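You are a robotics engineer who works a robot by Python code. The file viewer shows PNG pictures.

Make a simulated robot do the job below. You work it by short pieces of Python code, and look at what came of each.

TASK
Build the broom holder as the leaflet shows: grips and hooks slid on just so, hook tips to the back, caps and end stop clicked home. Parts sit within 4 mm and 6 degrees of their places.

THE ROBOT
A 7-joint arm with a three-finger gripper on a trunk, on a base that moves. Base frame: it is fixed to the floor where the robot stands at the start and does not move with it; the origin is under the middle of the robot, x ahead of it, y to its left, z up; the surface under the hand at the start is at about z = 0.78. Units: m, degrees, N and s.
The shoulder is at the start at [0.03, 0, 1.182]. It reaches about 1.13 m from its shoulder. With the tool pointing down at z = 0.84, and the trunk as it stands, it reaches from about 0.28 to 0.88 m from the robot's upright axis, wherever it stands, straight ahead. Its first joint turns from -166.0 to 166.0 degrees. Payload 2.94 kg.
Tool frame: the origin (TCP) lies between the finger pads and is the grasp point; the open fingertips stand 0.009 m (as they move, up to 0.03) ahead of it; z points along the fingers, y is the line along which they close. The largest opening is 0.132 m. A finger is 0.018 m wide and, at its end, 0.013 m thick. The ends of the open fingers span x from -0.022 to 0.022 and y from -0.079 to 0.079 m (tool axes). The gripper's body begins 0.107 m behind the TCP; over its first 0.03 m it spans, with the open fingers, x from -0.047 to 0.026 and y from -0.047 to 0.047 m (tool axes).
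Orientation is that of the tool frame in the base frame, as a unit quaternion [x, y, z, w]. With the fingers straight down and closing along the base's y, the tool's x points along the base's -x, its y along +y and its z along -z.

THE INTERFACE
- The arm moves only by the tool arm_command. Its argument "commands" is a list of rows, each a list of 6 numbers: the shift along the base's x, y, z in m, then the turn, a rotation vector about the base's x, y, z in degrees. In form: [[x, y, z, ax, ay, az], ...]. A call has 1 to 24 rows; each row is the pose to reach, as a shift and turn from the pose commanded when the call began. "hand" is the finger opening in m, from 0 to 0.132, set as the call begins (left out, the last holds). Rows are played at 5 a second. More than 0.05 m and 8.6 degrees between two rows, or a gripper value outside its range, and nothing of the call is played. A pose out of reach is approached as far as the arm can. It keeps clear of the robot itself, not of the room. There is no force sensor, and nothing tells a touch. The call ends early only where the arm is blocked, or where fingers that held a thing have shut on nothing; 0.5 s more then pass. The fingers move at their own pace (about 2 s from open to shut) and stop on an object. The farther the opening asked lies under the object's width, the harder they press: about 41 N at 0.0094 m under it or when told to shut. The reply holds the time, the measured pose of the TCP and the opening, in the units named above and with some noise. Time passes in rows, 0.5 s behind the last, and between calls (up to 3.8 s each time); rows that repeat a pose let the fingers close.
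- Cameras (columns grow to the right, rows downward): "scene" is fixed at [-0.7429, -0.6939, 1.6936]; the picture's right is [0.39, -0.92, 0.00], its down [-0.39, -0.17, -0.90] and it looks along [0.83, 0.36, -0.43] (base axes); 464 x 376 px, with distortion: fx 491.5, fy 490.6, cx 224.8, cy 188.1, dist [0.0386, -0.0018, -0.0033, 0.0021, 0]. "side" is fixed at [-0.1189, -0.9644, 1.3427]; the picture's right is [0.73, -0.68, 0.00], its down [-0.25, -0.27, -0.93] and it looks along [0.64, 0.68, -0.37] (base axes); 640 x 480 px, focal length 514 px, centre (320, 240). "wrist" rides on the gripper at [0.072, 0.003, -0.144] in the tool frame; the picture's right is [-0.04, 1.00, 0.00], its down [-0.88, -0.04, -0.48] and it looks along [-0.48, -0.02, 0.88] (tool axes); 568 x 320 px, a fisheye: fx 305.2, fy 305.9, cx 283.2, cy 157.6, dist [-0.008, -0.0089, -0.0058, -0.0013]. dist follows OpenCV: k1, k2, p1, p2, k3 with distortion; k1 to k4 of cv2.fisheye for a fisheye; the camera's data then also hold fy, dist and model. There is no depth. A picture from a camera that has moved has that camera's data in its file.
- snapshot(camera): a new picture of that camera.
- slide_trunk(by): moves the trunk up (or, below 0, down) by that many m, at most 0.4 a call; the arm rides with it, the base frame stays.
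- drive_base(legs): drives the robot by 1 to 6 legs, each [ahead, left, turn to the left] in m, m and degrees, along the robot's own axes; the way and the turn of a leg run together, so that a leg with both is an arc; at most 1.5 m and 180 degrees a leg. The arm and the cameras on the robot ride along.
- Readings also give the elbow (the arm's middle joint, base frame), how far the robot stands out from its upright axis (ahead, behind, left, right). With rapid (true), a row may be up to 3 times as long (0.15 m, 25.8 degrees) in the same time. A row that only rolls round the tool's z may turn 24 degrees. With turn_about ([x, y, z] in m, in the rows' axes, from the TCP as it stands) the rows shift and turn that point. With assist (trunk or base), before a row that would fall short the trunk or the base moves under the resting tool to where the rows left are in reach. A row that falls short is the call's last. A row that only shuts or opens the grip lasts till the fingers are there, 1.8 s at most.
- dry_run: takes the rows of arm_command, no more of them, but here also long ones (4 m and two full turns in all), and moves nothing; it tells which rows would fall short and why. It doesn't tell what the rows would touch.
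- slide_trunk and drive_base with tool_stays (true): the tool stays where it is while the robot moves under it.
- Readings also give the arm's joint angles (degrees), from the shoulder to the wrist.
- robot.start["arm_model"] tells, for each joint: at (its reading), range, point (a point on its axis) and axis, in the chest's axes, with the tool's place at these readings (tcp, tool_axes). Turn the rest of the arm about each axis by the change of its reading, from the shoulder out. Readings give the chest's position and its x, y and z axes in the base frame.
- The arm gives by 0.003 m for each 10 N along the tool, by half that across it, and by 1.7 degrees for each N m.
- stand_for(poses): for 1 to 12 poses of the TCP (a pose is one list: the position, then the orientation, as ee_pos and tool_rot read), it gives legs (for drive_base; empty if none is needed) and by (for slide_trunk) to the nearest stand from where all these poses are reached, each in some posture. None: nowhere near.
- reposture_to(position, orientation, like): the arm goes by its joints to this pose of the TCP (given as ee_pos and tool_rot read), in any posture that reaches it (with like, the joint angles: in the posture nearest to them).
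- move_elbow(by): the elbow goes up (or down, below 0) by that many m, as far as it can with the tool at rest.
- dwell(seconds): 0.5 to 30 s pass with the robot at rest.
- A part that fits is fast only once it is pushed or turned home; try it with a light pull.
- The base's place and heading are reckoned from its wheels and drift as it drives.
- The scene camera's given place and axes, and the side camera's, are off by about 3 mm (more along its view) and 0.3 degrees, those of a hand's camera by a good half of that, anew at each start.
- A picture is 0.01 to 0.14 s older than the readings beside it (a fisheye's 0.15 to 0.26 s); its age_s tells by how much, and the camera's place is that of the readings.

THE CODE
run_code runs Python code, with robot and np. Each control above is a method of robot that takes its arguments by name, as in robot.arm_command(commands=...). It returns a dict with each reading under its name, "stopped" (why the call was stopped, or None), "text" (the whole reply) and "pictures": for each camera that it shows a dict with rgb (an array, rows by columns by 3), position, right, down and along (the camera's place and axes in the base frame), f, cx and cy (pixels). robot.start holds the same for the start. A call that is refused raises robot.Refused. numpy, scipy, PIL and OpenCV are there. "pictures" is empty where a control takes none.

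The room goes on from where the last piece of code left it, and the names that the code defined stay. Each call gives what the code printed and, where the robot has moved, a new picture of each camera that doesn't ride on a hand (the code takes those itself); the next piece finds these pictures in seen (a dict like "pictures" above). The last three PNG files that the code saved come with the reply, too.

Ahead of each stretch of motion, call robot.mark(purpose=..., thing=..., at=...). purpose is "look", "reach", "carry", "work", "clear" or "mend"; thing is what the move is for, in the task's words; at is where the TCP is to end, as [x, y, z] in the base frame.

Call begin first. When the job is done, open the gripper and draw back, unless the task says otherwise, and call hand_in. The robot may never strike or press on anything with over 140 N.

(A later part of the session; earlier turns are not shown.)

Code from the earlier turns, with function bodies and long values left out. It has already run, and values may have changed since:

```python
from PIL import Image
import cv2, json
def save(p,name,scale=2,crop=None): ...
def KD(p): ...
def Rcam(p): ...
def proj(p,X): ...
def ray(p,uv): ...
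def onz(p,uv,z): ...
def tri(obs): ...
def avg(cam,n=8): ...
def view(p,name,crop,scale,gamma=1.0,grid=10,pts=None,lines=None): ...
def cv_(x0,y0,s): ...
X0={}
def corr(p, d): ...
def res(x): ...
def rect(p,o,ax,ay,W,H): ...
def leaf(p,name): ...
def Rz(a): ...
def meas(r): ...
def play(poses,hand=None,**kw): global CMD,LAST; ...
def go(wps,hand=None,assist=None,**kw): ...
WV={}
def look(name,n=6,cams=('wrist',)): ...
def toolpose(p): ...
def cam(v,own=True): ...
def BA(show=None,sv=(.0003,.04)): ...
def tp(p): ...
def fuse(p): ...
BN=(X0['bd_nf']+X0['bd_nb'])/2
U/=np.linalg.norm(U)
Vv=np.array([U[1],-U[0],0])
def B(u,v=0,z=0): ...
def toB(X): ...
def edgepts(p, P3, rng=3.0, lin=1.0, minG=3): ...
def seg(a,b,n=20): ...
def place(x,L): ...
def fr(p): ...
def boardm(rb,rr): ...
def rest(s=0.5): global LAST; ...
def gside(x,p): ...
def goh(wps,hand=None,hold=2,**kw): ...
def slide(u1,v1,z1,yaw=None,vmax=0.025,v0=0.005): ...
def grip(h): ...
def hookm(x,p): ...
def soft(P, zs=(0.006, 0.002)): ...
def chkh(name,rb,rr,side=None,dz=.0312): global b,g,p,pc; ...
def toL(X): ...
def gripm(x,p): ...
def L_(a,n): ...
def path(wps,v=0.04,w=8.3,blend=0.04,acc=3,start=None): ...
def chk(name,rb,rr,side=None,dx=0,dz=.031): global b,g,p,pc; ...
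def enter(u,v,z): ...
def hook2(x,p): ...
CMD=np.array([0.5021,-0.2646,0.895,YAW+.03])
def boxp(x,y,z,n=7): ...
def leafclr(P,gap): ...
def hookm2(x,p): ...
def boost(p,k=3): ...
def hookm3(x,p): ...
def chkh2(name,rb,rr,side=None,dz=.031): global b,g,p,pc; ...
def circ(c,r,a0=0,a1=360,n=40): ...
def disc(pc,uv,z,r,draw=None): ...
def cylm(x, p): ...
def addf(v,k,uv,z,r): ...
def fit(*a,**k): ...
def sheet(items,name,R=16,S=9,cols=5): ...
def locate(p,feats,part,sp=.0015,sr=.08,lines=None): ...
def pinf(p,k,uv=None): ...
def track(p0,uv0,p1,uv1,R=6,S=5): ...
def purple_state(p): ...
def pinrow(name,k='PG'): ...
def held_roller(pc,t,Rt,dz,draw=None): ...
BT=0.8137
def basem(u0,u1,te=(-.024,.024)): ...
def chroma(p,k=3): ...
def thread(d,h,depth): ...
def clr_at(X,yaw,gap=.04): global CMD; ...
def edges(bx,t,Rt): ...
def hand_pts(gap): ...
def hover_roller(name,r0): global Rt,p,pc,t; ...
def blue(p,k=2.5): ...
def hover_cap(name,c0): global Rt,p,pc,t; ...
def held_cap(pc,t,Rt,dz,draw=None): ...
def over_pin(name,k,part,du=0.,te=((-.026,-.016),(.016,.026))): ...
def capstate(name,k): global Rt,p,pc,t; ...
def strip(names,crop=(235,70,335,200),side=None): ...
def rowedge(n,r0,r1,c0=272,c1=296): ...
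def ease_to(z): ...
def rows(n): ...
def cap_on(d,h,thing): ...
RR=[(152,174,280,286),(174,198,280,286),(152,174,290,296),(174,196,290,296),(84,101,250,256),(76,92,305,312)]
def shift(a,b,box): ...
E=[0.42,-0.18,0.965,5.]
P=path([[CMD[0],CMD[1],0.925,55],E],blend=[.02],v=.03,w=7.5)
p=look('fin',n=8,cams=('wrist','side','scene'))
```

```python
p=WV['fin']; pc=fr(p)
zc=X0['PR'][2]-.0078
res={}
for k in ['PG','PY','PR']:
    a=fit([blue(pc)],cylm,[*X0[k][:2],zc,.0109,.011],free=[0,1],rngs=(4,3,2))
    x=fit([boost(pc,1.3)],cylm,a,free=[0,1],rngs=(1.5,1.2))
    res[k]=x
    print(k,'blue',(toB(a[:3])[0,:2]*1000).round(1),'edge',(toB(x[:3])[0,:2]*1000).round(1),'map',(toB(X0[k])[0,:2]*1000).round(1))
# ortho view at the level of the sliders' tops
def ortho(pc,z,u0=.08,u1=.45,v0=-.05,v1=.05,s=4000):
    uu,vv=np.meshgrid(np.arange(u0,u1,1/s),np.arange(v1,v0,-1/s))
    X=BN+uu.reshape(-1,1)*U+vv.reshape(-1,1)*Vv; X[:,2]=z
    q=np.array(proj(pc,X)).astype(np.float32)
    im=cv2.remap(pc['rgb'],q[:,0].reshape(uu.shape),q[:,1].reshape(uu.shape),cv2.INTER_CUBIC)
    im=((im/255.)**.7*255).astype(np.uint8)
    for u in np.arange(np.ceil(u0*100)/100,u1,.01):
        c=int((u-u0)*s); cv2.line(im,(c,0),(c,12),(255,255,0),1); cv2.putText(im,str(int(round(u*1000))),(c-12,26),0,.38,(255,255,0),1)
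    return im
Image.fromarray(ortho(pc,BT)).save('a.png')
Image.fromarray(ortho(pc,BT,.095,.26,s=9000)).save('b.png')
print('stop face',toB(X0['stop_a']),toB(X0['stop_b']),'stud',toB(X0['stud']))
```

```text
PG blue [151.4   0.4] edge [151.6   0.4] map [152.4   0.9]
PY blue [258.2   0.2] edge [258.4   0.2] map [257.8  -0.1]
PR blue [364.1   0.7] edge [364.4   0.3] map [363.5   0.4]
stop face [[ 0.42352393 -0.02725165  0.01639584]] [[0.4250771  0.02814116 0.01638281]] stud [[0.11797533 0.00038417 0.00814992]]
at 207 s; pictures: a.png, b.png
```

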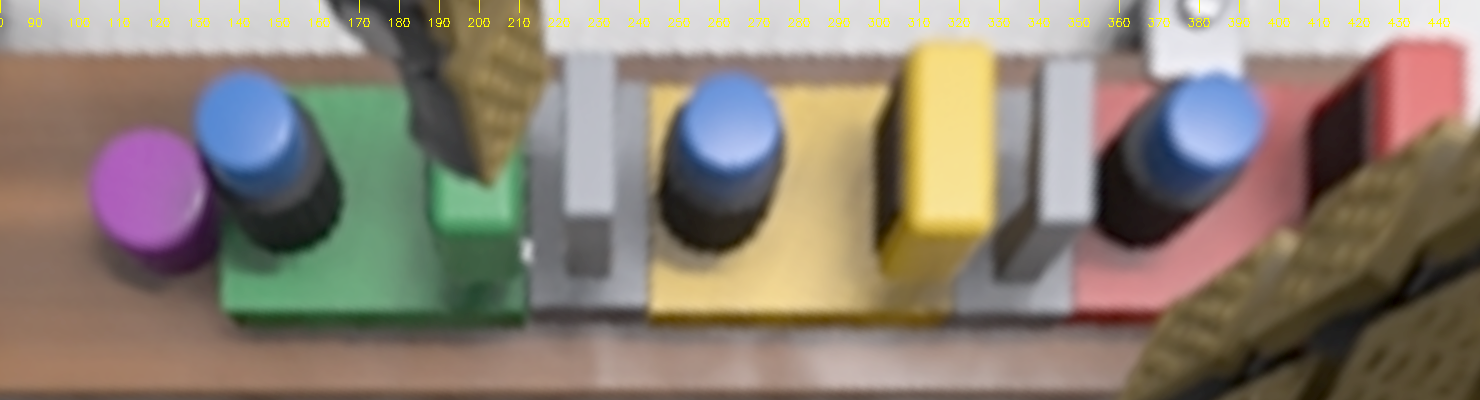

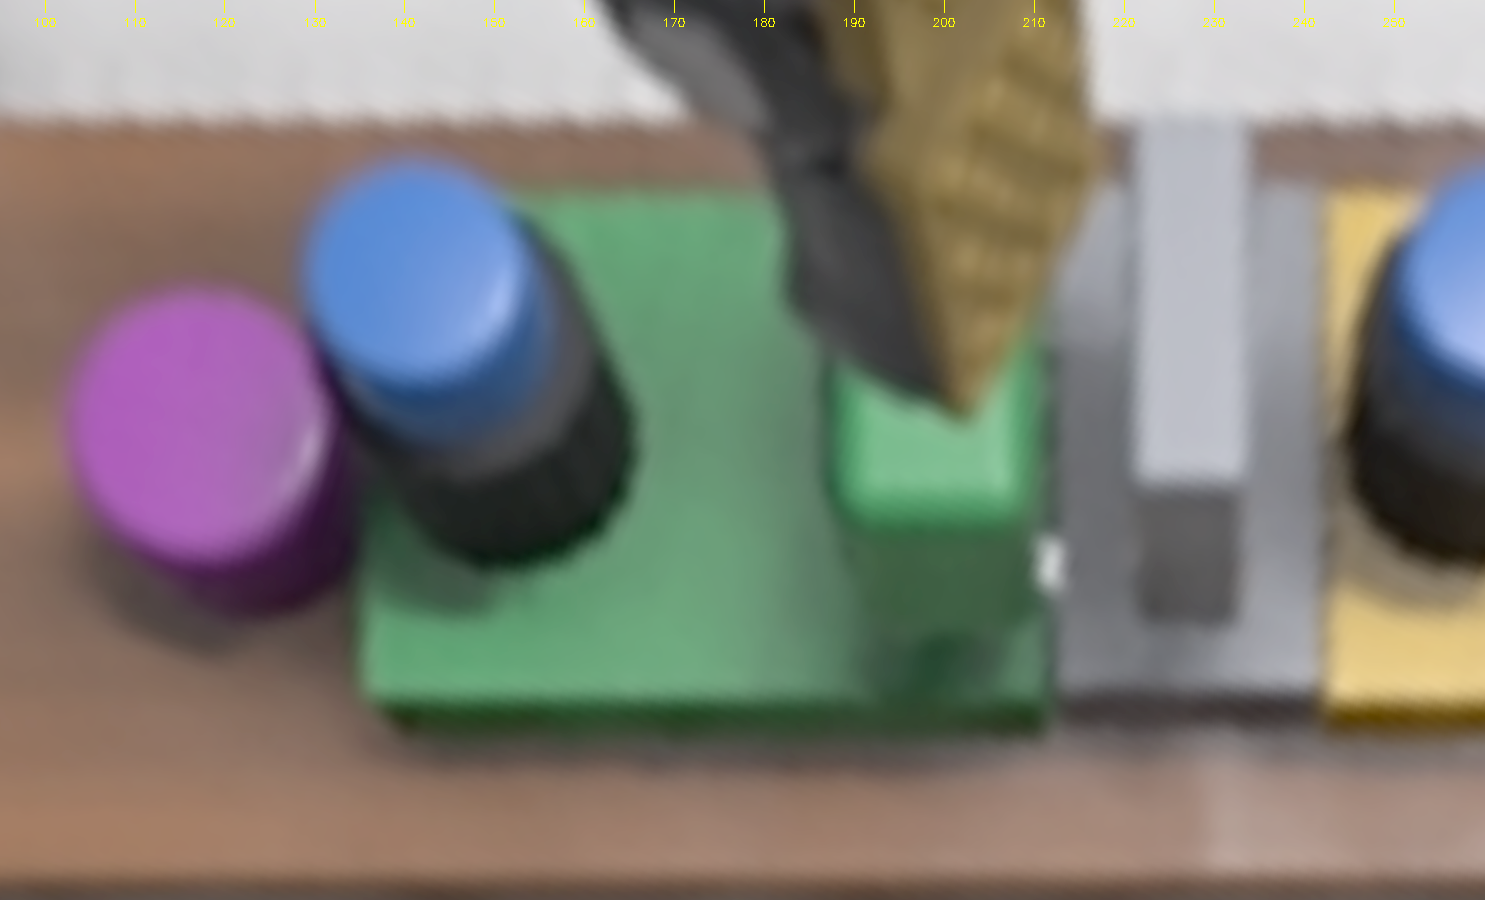

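Request:
hand_in()

```text
Handed in.
```

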